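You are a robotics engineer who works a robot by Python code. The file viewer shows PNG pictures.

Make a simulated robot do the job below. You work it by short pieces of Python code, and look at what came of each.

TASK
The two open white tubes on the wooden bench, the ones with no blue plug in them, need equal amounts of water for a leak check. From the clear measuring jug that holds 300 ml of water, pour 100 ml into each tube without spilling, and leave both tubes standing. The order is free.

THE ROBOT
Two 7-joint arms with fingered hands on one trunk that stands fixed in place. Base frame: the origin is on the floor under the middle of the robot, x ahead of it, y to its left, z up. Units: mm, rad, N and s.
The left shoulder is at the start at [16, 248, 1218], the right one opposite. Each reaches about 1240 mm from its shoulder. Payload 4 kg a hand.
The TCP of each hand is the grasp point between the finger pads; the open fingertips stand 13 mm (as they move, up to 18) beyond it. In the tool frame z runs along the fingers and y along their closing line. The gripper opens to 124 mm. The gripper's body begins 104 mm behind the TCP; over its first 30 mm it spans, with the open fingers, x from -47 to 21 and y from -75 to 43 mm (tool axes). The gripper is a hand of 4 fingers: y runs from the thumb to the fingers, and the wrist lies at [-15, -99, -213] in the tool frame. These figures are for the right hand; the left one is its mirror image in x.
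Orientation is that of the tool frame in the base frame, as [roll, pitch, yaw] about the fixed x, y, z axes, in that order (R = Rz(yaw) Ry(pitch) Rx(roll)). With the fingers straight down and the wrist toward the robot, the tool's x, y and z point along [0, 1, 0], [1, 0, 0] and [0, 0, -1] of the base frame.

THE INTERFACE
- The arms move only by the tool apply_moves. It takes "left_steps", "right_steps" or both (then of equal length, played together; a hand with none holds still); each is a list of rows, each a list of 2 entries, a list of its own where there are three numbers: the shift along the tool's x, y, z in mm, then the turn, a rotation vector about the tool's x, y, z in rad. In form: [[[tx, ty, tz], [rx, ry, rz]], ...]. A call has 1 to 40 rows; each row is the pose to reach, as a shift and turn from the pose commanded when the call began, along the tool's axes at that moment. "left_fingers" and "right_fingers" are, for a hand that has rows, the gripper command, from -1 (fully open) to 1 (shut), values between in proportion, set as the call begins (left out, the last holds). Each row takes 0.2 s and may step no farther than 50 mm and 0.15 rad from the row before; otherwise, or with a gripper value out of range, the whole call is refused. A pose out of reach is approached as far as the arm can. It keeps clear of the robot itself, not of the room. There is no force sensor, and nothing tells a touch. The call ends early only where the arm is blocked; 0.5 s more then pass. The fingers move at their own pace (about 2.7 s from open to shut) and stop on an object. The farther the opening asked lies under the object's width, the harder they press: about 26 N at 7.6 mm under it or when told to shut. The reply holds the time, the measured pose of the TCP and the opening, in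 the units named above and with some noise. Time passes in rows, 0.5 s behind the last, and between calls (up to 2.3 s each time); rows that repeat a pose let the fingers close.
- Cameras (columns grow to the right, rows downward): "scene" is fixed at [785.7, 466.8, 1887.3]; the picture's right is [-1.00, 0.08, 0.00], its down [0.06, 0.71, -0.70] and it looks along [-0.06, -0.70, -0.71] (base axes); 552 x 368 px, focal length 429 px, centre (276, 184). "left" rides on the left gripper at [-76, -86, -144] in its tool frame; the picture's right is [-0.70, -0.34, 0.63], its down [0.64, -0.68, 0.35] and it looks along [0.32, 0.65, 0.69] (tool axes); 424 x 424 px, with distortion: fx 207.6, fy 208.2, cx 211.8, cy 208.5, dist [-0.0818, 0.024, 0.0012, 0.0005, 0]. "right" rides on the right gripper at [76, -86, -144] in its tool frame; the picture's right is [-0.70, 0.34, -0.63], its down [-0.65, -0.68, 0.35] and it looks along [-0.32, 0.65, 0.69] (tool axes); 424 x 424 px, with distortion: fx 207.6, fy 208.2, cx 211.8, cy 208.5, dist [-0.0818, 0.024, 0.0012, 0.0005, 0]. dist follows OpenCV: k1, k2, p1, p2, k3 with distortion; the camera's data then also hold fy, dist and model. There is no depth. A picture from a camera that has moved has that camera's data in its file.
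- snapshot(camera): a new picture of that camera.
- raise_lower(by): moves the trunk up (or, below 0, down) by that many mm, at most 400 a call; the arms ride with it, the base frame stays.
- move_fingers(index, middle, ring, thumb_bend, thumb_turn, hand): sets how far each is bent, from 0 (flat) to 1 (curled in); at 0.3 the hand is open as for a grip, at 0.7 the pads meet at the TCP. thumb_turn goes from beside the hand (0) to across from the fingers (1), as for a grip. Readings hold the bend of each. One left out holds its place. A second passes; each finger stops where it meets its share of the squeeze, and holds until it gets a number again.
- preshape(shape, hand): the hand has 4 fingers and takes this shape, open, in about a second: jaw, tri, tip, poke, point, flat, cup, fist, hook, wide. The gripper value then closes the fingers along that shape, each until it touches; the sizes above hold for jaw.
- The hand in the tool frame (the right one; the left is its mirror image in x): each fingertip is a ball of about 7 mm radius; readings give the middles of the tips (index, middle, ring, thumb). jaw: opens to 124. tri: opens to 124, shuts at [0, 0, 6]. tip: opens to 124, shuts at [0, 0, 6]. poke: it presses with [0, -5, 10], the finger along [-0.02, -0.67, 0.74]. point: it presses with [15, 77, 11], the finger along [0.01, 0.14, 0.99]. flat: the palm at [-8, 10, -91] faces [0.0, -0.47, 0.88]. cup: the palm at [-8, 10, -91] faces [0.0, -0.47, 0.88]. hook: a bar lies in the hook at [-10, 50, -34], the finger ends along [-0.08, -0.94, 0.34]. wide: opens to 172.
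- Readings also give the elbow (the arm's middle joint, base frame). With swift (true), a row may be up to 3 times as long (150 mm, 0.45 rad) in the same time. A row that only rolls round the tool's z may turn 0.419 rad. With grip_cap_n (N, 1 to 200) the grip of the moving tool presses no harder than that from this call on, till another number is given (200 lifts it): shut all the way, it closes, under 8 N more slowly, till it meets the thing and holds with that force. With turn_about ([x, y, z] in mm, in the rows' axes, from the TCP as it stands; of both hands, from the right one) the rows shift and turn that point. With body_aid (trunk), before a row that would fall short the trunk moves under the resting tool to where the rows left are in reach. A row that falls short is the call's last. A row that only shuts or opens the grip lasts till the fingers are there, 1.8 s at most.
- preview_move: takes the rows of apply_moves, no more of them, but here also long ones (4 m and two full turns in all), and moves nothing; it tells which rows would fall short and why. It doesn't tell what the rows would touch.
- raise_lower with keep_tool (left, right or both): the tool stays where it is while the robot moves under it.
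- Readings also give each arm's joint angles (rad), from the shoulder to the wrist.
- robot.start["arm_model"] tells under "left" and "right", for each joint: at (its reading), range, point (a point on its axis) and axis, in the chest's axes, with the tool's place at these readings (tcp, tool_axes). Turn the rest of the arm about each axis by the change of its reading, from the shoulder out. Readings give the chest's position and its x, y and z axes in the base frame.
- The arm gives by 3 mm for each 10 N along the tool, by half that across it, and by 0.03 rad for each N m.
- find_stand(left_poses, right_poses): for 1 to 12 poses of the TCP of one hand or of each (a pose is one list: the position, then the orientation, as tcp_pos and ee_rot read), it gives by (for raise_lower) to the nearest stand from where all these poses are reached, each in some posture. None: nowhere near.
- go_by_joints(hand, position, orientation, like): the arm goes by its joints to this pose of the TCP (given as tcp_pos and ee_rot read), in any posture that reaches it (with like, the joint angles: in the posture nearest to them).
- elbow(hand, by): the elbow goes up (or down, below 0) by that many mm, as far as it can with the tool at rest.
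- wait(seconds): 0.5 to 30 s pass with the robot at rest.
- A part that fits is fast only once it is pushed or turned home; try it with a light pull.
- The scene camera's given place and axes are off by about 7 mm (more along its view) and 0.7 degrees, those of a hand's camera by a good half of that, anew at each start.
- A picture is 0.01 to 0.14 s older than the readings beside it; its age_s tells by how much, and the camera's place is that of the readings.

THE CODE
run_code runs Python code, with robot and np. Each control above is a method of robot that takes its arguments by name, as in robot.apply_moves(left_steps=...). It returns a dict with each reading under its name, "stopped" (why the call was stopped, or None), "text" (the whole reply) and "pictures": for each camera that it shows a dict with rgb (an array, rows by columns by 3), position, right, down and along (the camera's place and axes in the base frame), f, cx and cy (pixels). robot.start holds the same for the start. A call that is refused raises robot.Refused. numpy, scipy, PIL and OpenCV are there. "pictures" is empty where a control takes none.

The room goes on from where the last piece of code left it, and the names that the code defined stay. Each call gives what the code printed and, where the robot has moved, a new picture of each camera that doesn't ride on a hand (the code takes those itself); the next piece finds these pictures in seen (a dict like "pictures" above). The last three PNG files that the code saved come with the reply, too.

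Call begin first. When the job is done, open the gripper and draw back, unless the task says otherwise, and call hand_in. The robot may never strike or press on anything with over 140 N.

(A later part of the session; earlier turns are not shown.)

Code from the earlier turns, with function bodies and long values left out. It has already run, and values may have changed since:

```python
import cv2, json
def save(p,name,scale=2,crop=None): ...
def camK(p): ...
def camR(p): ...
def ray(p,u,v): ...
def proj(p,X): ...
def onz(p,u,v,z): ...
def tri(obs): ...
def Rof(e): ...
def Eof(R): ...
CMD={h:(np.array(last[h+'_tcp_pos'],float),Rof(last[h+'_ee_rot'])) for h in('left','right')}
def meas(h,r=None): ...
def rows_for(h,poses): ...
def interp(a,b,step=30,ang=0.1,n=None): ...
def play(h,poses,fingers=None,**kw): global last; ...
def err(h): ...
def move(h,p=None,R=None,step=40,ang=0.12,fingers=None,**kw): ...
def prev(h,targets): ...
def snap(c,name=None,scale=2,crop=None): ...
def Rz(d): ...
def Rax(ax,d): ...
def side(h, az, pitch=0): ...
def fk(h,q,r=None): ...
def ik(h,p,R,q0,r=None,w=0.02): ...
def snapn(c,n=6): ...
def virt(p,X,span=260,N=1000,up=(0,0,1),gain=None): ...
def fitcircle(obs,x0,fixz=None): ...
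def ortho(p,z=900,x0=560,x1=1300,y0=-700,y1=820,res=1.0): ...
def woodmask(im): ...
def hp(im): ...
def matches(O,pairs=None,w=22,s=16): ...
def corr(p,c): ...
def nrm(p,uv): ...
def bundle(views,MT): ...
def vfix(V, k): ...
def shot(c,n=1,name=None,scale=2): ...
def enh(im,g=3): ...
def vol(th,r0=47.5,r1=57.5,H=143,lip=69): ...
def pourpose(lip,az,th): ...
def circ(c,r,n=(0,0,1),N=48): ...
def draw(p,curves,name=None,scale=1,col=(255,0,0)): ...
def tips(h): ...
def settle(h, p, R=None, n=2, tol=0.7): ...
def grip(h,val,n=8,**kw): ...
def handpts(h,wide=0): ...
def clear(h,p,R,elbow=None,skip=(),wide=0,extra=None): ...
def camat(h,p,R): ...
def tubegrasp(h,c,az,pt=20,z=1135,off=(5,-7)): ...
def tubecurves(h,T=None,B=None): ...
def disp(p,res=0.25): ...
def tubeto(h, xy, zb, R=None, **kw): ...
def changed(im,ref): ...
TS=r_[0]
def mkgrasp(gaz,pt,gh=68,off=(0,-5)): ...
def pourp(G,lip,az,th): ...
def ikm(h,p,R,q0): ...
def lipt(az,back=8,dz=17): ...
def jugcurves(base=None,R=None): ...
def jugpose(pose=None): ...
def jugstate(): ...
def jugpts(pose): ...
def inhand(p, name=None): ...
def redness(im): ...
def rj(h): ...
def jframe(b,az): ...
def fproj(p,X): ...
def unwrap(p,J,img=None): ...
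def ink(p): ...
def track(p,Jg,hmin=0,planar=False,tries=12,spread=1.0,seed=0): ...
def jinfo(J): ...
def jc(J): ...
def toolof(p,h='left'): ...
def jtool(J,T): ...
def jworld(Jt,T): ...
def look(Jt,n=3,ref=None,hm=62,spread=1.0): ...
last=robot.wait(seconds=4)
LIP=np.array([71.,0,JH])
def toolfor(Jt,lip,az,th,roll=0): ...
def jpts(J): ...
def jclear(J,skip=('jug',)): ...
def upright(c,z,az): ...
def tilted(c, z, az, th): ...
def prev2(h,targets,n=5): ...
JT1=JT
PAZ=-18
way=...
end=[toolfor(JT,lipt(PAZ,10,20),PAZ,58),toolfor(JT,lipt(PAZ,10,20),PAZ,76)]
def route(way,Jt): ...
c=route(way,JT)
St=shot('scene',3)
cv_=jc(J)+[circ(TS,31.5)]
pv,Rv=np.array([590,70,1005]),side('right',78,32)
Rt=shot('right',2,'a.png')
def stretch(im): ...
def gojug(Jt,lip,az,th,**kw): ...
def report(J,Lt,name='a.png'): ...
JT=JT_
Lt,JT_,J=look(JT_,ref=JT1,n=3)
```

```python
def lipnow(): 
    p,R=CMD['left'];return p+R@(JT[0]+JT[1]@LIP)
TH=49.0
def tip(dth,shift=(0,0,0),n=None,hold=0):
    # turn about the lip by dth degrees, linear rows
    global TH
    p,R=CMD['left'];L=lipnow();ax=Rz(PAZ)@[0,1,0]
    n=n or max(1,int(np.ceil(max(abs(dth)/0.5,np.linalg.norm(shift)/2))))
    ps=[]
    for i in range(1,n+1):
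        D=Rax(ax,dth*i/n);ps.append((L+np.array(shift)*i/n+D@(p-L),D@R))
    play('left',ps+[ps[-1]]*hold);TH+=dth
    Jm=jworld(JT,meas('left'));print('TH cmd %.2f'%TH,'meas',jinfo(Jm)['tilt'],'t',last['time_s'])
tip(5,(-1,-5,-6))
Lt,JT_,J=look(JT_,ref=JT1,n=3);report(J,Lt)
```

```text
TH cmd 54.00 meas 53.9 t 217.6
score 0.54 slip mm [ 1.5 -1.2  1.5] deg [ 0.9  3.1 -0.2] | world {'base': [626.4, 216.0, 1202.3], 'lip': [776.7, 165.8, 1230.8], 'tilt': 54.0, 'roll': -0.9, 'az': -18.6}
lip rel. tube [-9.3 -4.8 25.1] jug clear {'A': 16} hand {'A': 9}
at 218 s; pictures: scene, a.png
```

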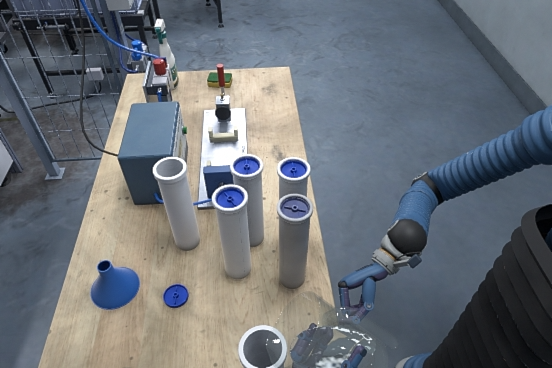

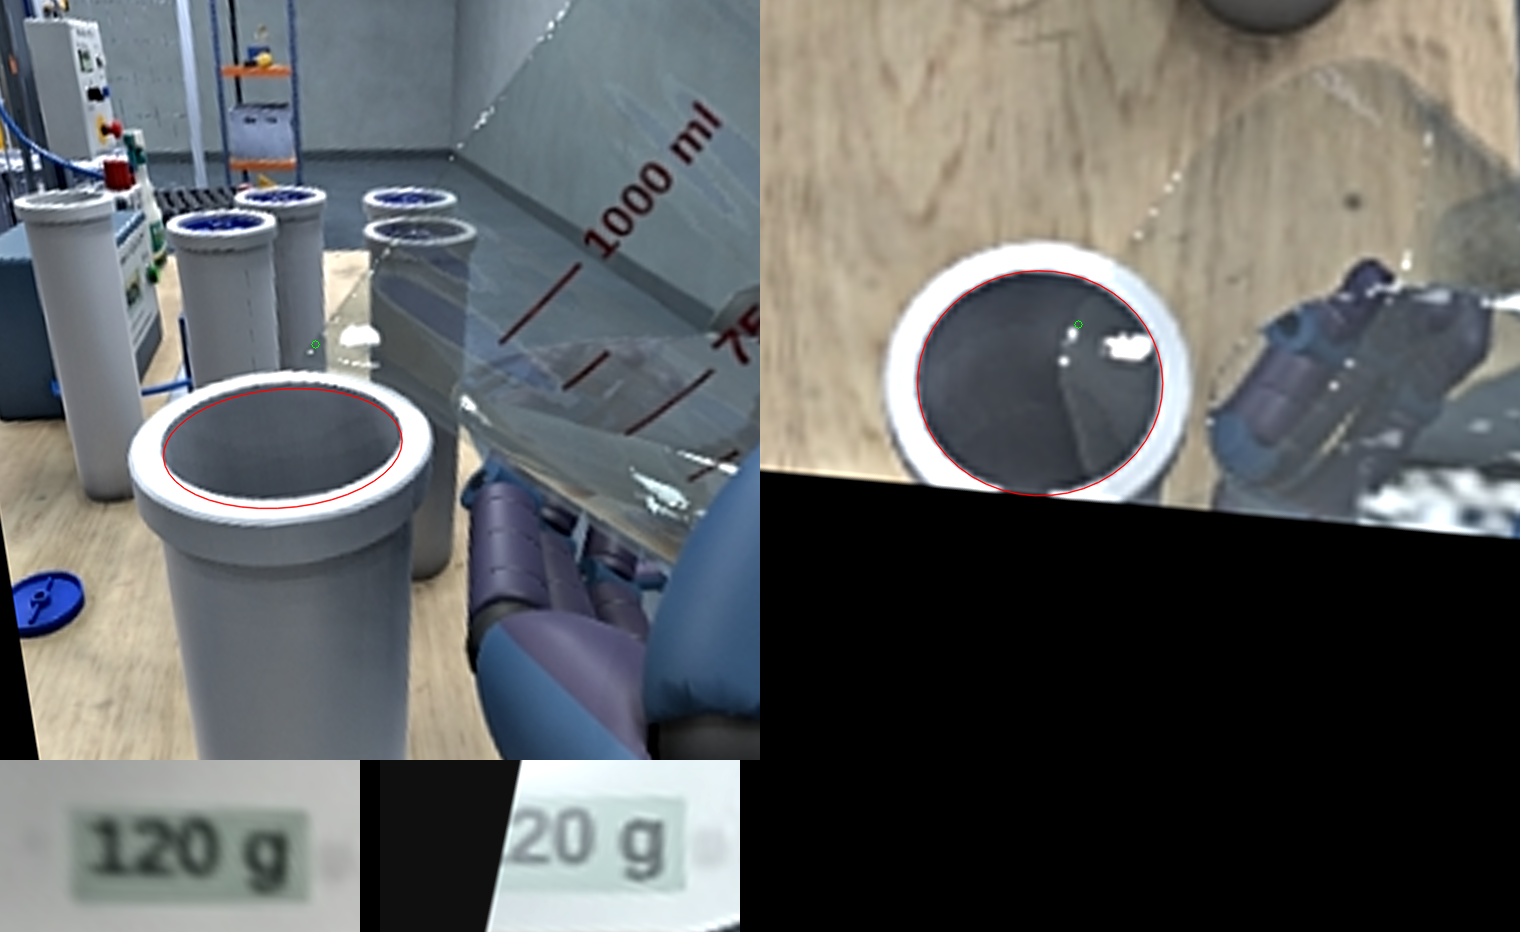

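```python
def gray(im): return cv2.cvtColor(im,cv2.COLOR_RGB2GRAY).astype(np.float32)
def dchange(a,b):
    # worst local difference between two display crops, after alignment
    A=gray(a);B=gray(b);t=A[55:130,85:300]
    c=cv2.matchTemplate(B[35:150,65:320],t,cv2.TM_CCOEFF_NORMED);_,mx,_,(j,k)=cv2.minMaxLoc(c)
    u=B[35+k:35+k+75,65+j:65+j+215];n=lambda x:(x-x.mean())/x.std()
    return float(cv2.blur((n(t)-n(u))**2,(35,55)).max())
dref=disp(shot('right',2));log=[]
for i in range(8):
    tip(0.75,(0.3,0,-0.4),n=2,hold=3)
    l=shot('left',1);d=disp(shot('right',1));c=dchange(dref,d);print(round(c,3));log.append((l,d))
    if c>0.1: break
save(np.vstack([np.hstack([virt(l,TS+[-20,5,15],span=120,N=500,gain=1.5)['rgb'] for l,d in log[-3:]]),np.hstack([np.pad(d,((0,0),(0,140),(0,0))) for l,d in log[-3:]])]),'b.png',1)
Lt,JT_,J=look(JT_,ref=JT1,n=2);report(J,Lt)
```

```text
TH cmd 54.75 meas 54.5 t 219.2
0.003
TH cmd 55.50 meas 55.4 t 220.5
0.002
TH cmd 56.25 meas 56.1 t 221.9
0.002
TH cmd 57.00 meas 57.0 t 223.2
0.002
TH cmd 57.75 meas 57.6 t 225.1
0.002
TH cmd 58.50 meas 58.7 t 226.2
0.002
TH cmd 59.25 meas 59.3 t 227.6
0.004
TH cmd 60.00 meas 59.8 t 229.7
1.685
score 0.54 slip mm [ 1.7 -0.7  0.6] deg [ 0.   3.2 -0.4] | world {'base': [628.8, 217.4, 1211.5], 'lip': [781.4, 167.5, 1223.4], 'tilt': 60.0, 'roll': -0.3, 'az': -18.1}
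lip rel. tube [-4.6 -3.1 17.7] jug clear {'A': 12} hand {'A': 10}
at 236 s; pictures: scene, b.png, a.png
```

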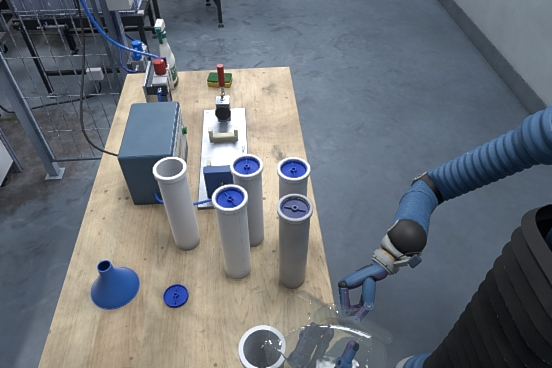

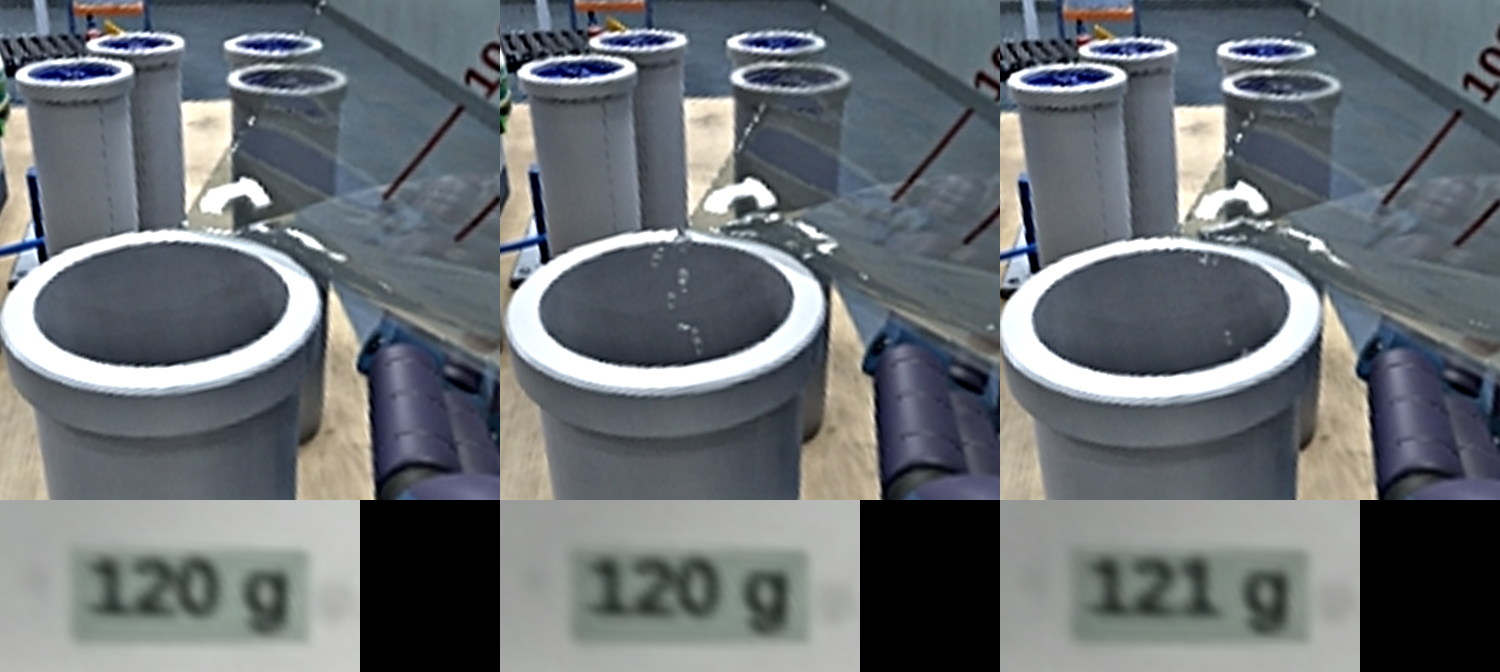

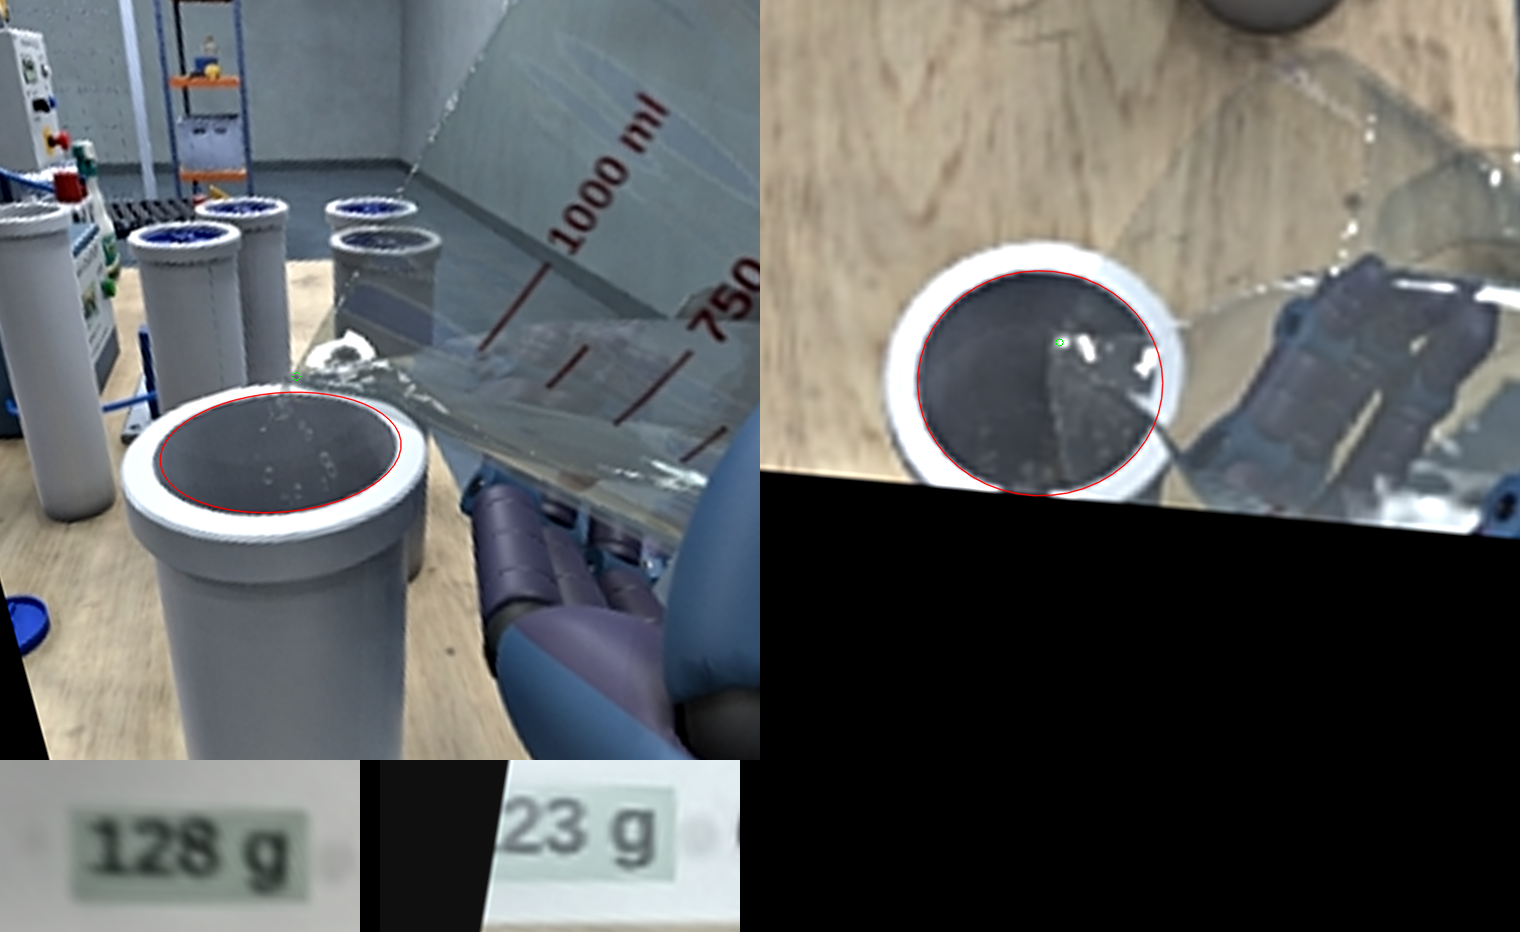

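```python
def label(im,txt):
    im=im.copy();cv2.putText(im,txt,(4,20),cv2.FONT_HERSHEY_SIMPLEX,0.6,(200,0,0),1,cv2.LINE_AA);return im
def watch(n,dt,views=4):
    global last
    ds=[];vs=[]
    for i in range(n):
        if dt: last=robot.wait(seconds=dt)
        ds.append(label(disp(shot('right',1)),'t %.1f TH %.2f'%(last['time_s'],TH)))
        if i<views: vs.append(shot('left',1))
    return ds,vs
def sheet(ds,vs,name='b.png'):
    while len(ds)%4: ds=ds+[ds[0]*0]
    rows=[np.hstack(ds[i:i+4]) for i in range(0,len(ds),4)]
    v=[virt(l,TS+[-15,5,10],span=100,N=360,gain=1.5)['rgb'] for l in vs]
    while len(v)%4: v.append(v[0]*0)
    rows+=[np.hstack(v[i:i+4]) for i in range(0,len(v),4)]
    save(np.vstack(rows),name,1)
d0,v0=watch(1,0.5,1)
tip(1.0,n=3);d1,v1=watch(1,0.5,1)
tip(1.0,n=3);d2,v2=watch(10,1,6)
sheet(d0+d1+d2,v0+v1+v2)
```

```text
TH cmd 61.00 meas 60.9 t 241.3
TH cmd 62.00 meas 61.9 t 244.2
at 263 s; pictures: scene, b.png
```

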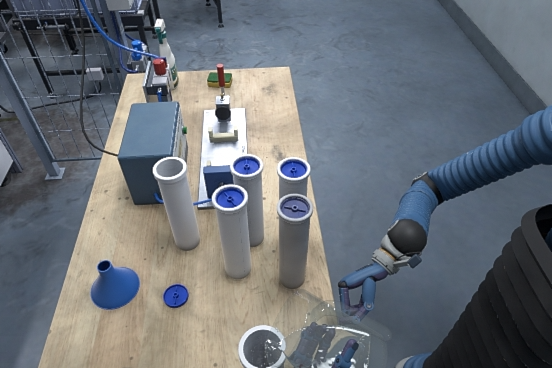

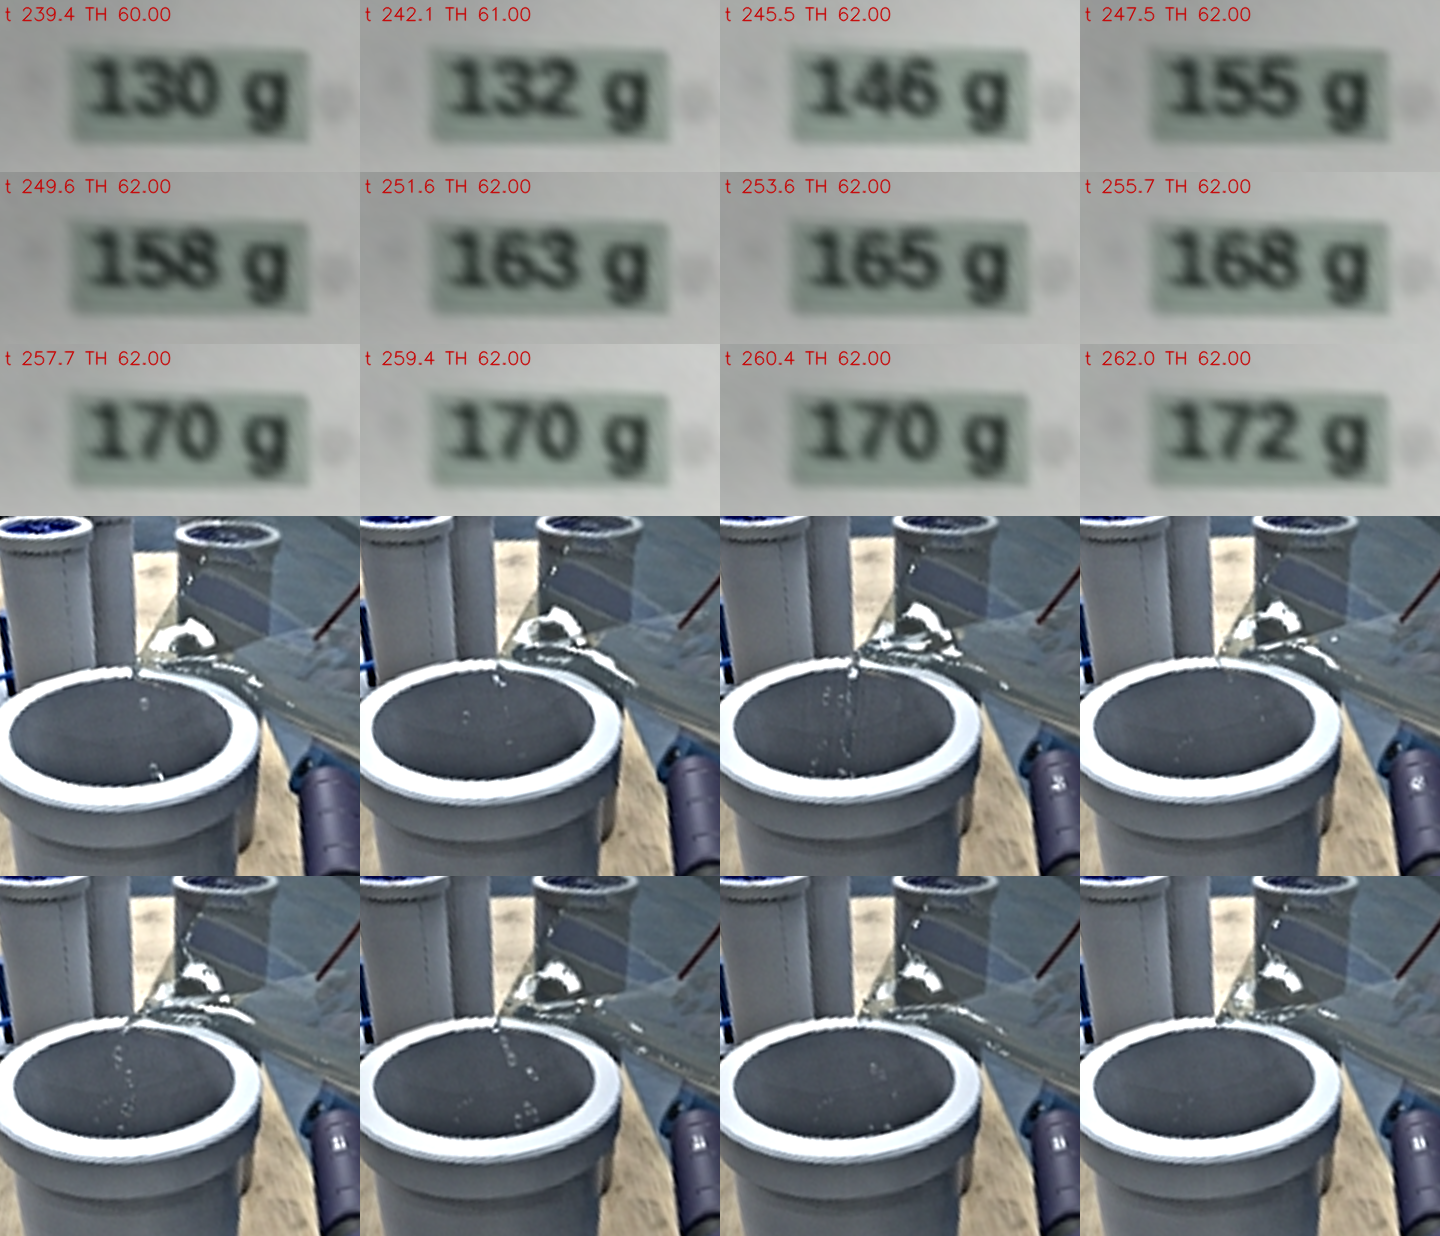

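```python
d0,v0=watch(1,0.5,1)
tip(1.0,n=3);d1,v1=watch(1,0.5,1)
tip(1.0,n=3);d2,v2=watch(6,1,2)
sheet(d0+d1+d2,v0+v1+v2)
```

```text
TH cmd 63.00 meas 63.1 t 265.3
TH cmd 64.00 meas 64.1 t 268.1
at 279 s; pictures: scene, b.png
```

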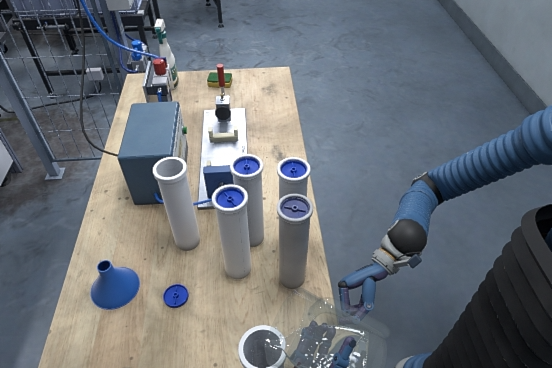

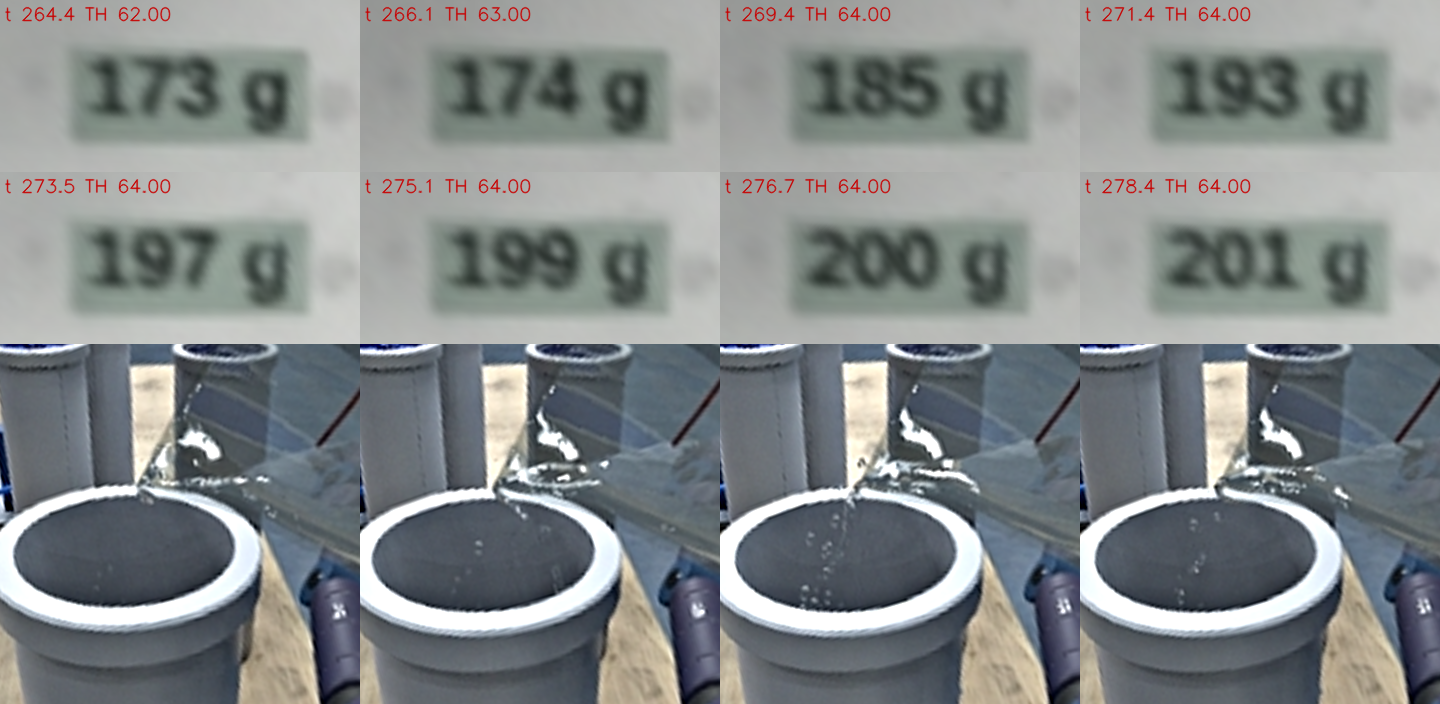

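```python
tip(0.95,(3,-1,0),n=4);d2,v2=watch(6,1,3)
sheet(d2,v2)
```

```text
TH cmd 64.95 meas 64.8 t 280.4
at 290 s; pictures: scene, b.png
```

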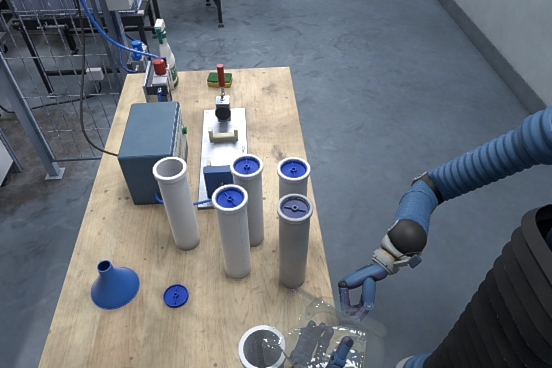

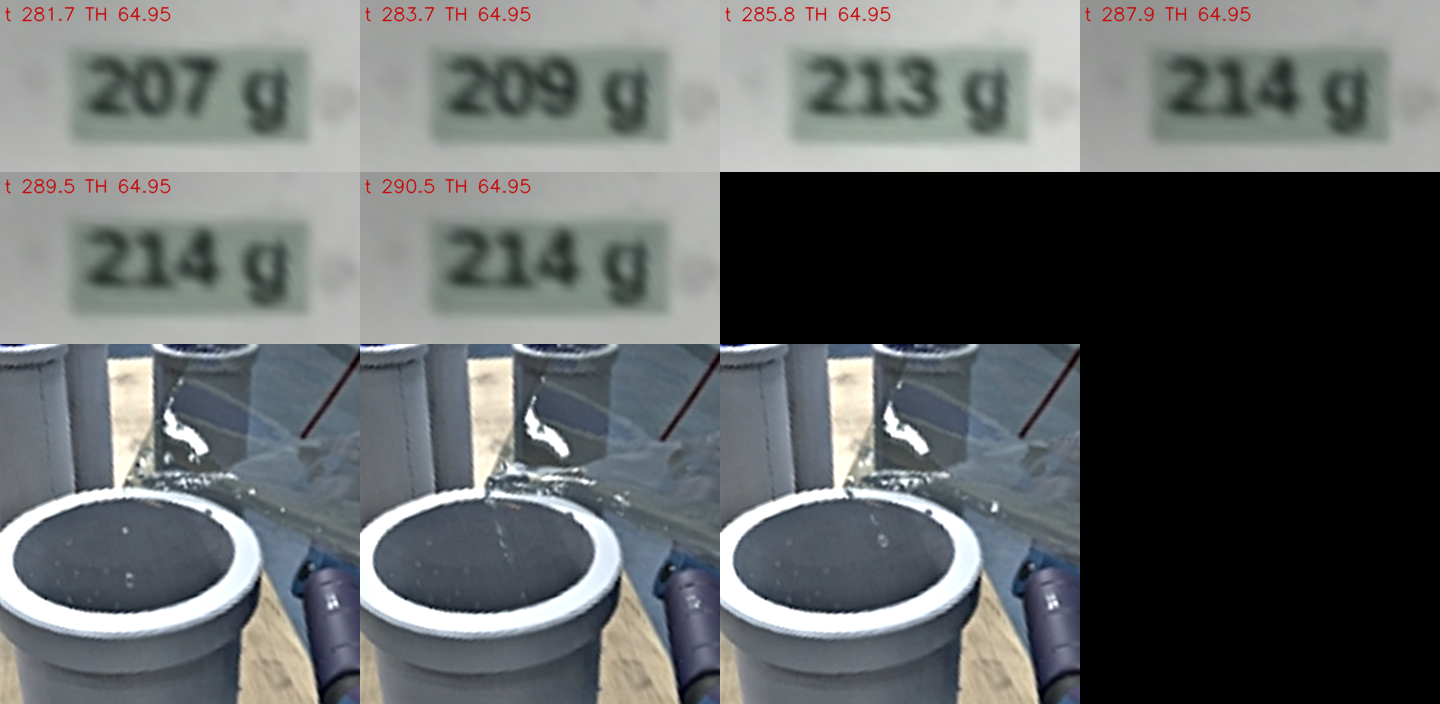

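```python
tip(0.35,n=2);d2,v2=watch(4,1,2)
sheet(d2,v2)
```

```text
TH cmd 65.30 meas 65.2 t 290.9
at 299 s; pictures: scene, b.png
```

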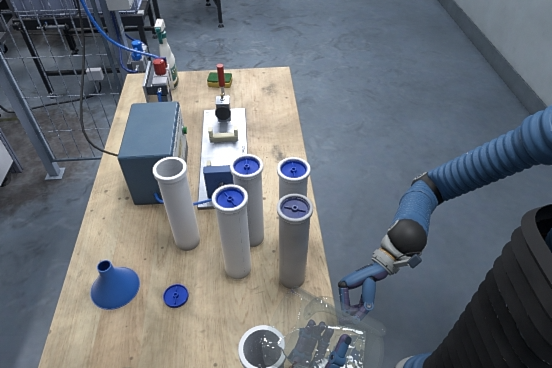

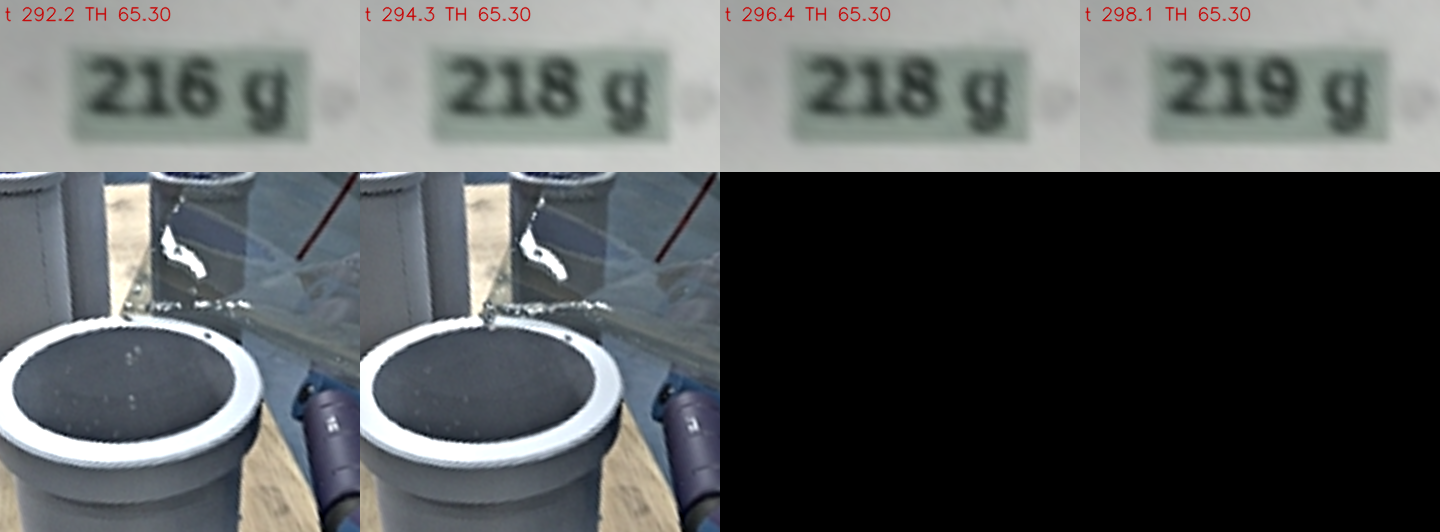

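```python
d0,v0=watch(1,0.5,0)
tip(0.08,n=1);d1,v1=watch(2,1,0)
tip(-5.4,(-2,0.5,3),n=5);d2,v2=watch(2,1.5,2)
sheet(d0+d1+d2,v2)
Lt,JT_,J=look(JT_,ref=JT1,n=2);report(J,Lt)
```

```text
TH cmd 65.38 meas 65.1 t 302.8
TH cmd 59.98 meas 60.2 t 307.9
score 0.57 slip mm [ 1.8 -0.4  0.2] deg [-0.5  4.  -0.1] | world {'base': [630.2, 216.5, 1216.0], 'lip': [782.5, 165.8, 1228.5], 'tilt': 59.8, 'roll': 0.5, 'az': -18.3}
lip rel. tube [-3.5 -4.7 22.7] jug clear {'A': 16} hand {'A': 10}
at 311 s; pictures: scene, b.png, a.png
```

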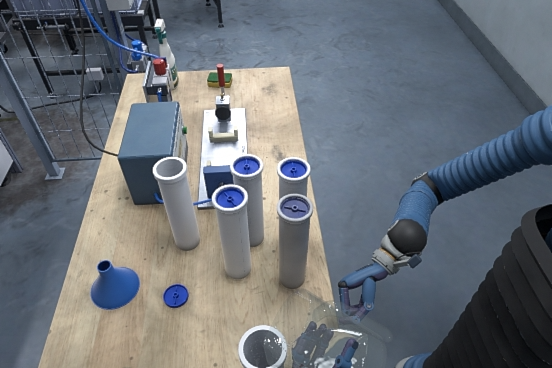

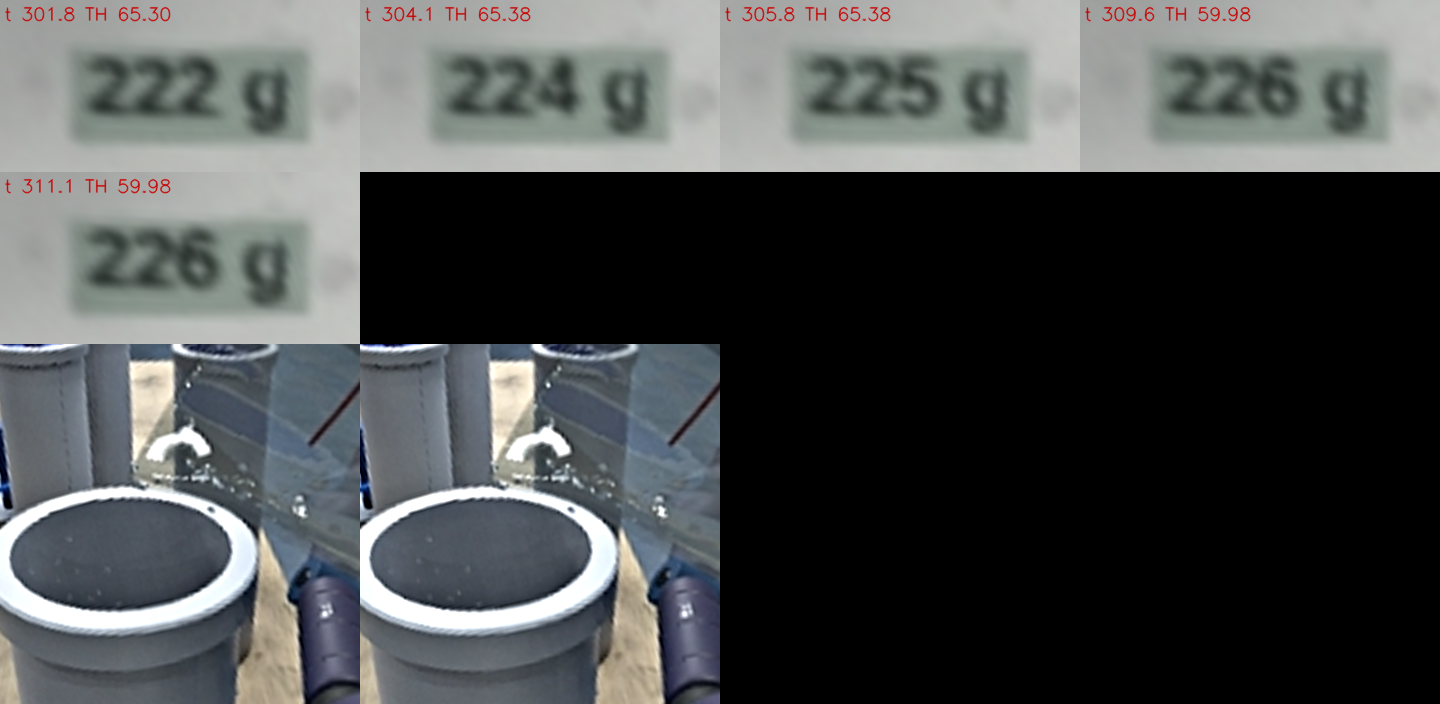

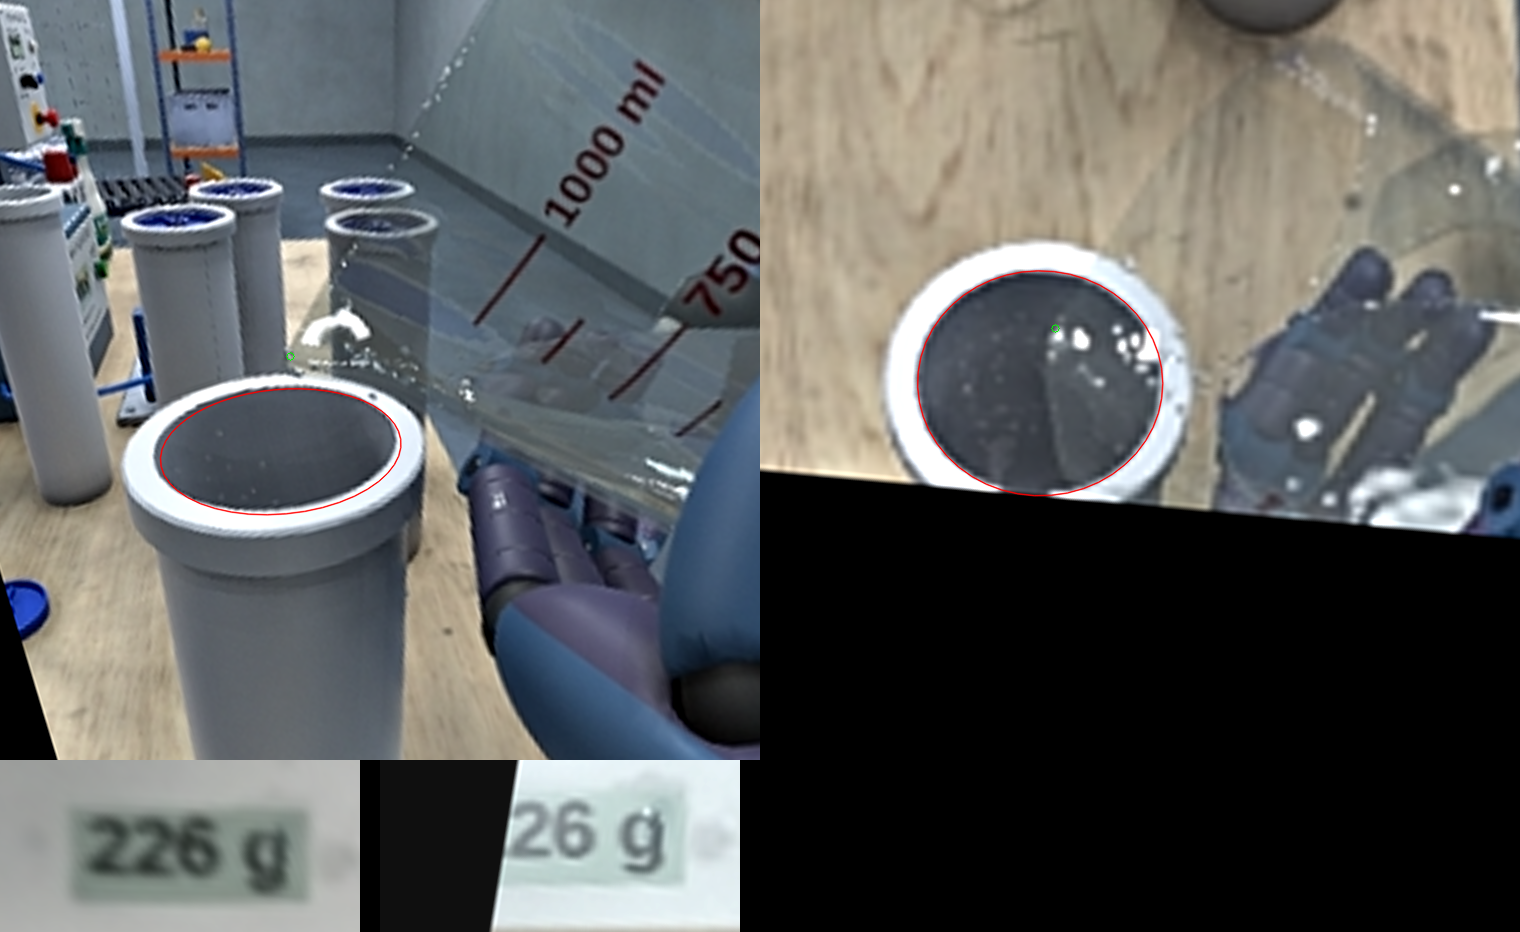

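```python
JT=JT_
gojug(JT,lipt(PAZ,15,35),PAZ,52,step=8,ang=0.03)
gojug(JT,lipt(PAZ,55,55),PAZ,40,step=12,ang=0.04)
Ru=shot('right',6);Lu=shot('left',4);Su=shot('scene',4)
o=lambda p:ortho(p,z=920.5,x0=590,x1=880,y0=90,y1=310,res=0.3)[0]
save(np.hstack([o(Rt),o(Ru)]),'a.png',1)
save(Ru,'b.png',3);save(Lu,'c.png',3)
```

```text
left at [667.5, 197.7, 1261.4] err [-1.837  0.684  2.765] [0.127 0.136 0.071] q [0.833, 0.803, -0.604, 1.634, 2.45, -1.325, 1.342] elbow [308.1, 606.4, 1080.1] w 108.4
left at [628.4, 212.0, 1258.0] err [-1.098  2.04   1.885] [ 0.201  0.056 -0.159] q [0.744, 0.824, -0.515, 1.714, 2.45, -1.307, 1.157] elbow [281.3, 617.4, 1058.4] w 108.4
at 315 s; pictures: scene, a.png, b.png, c.png
```

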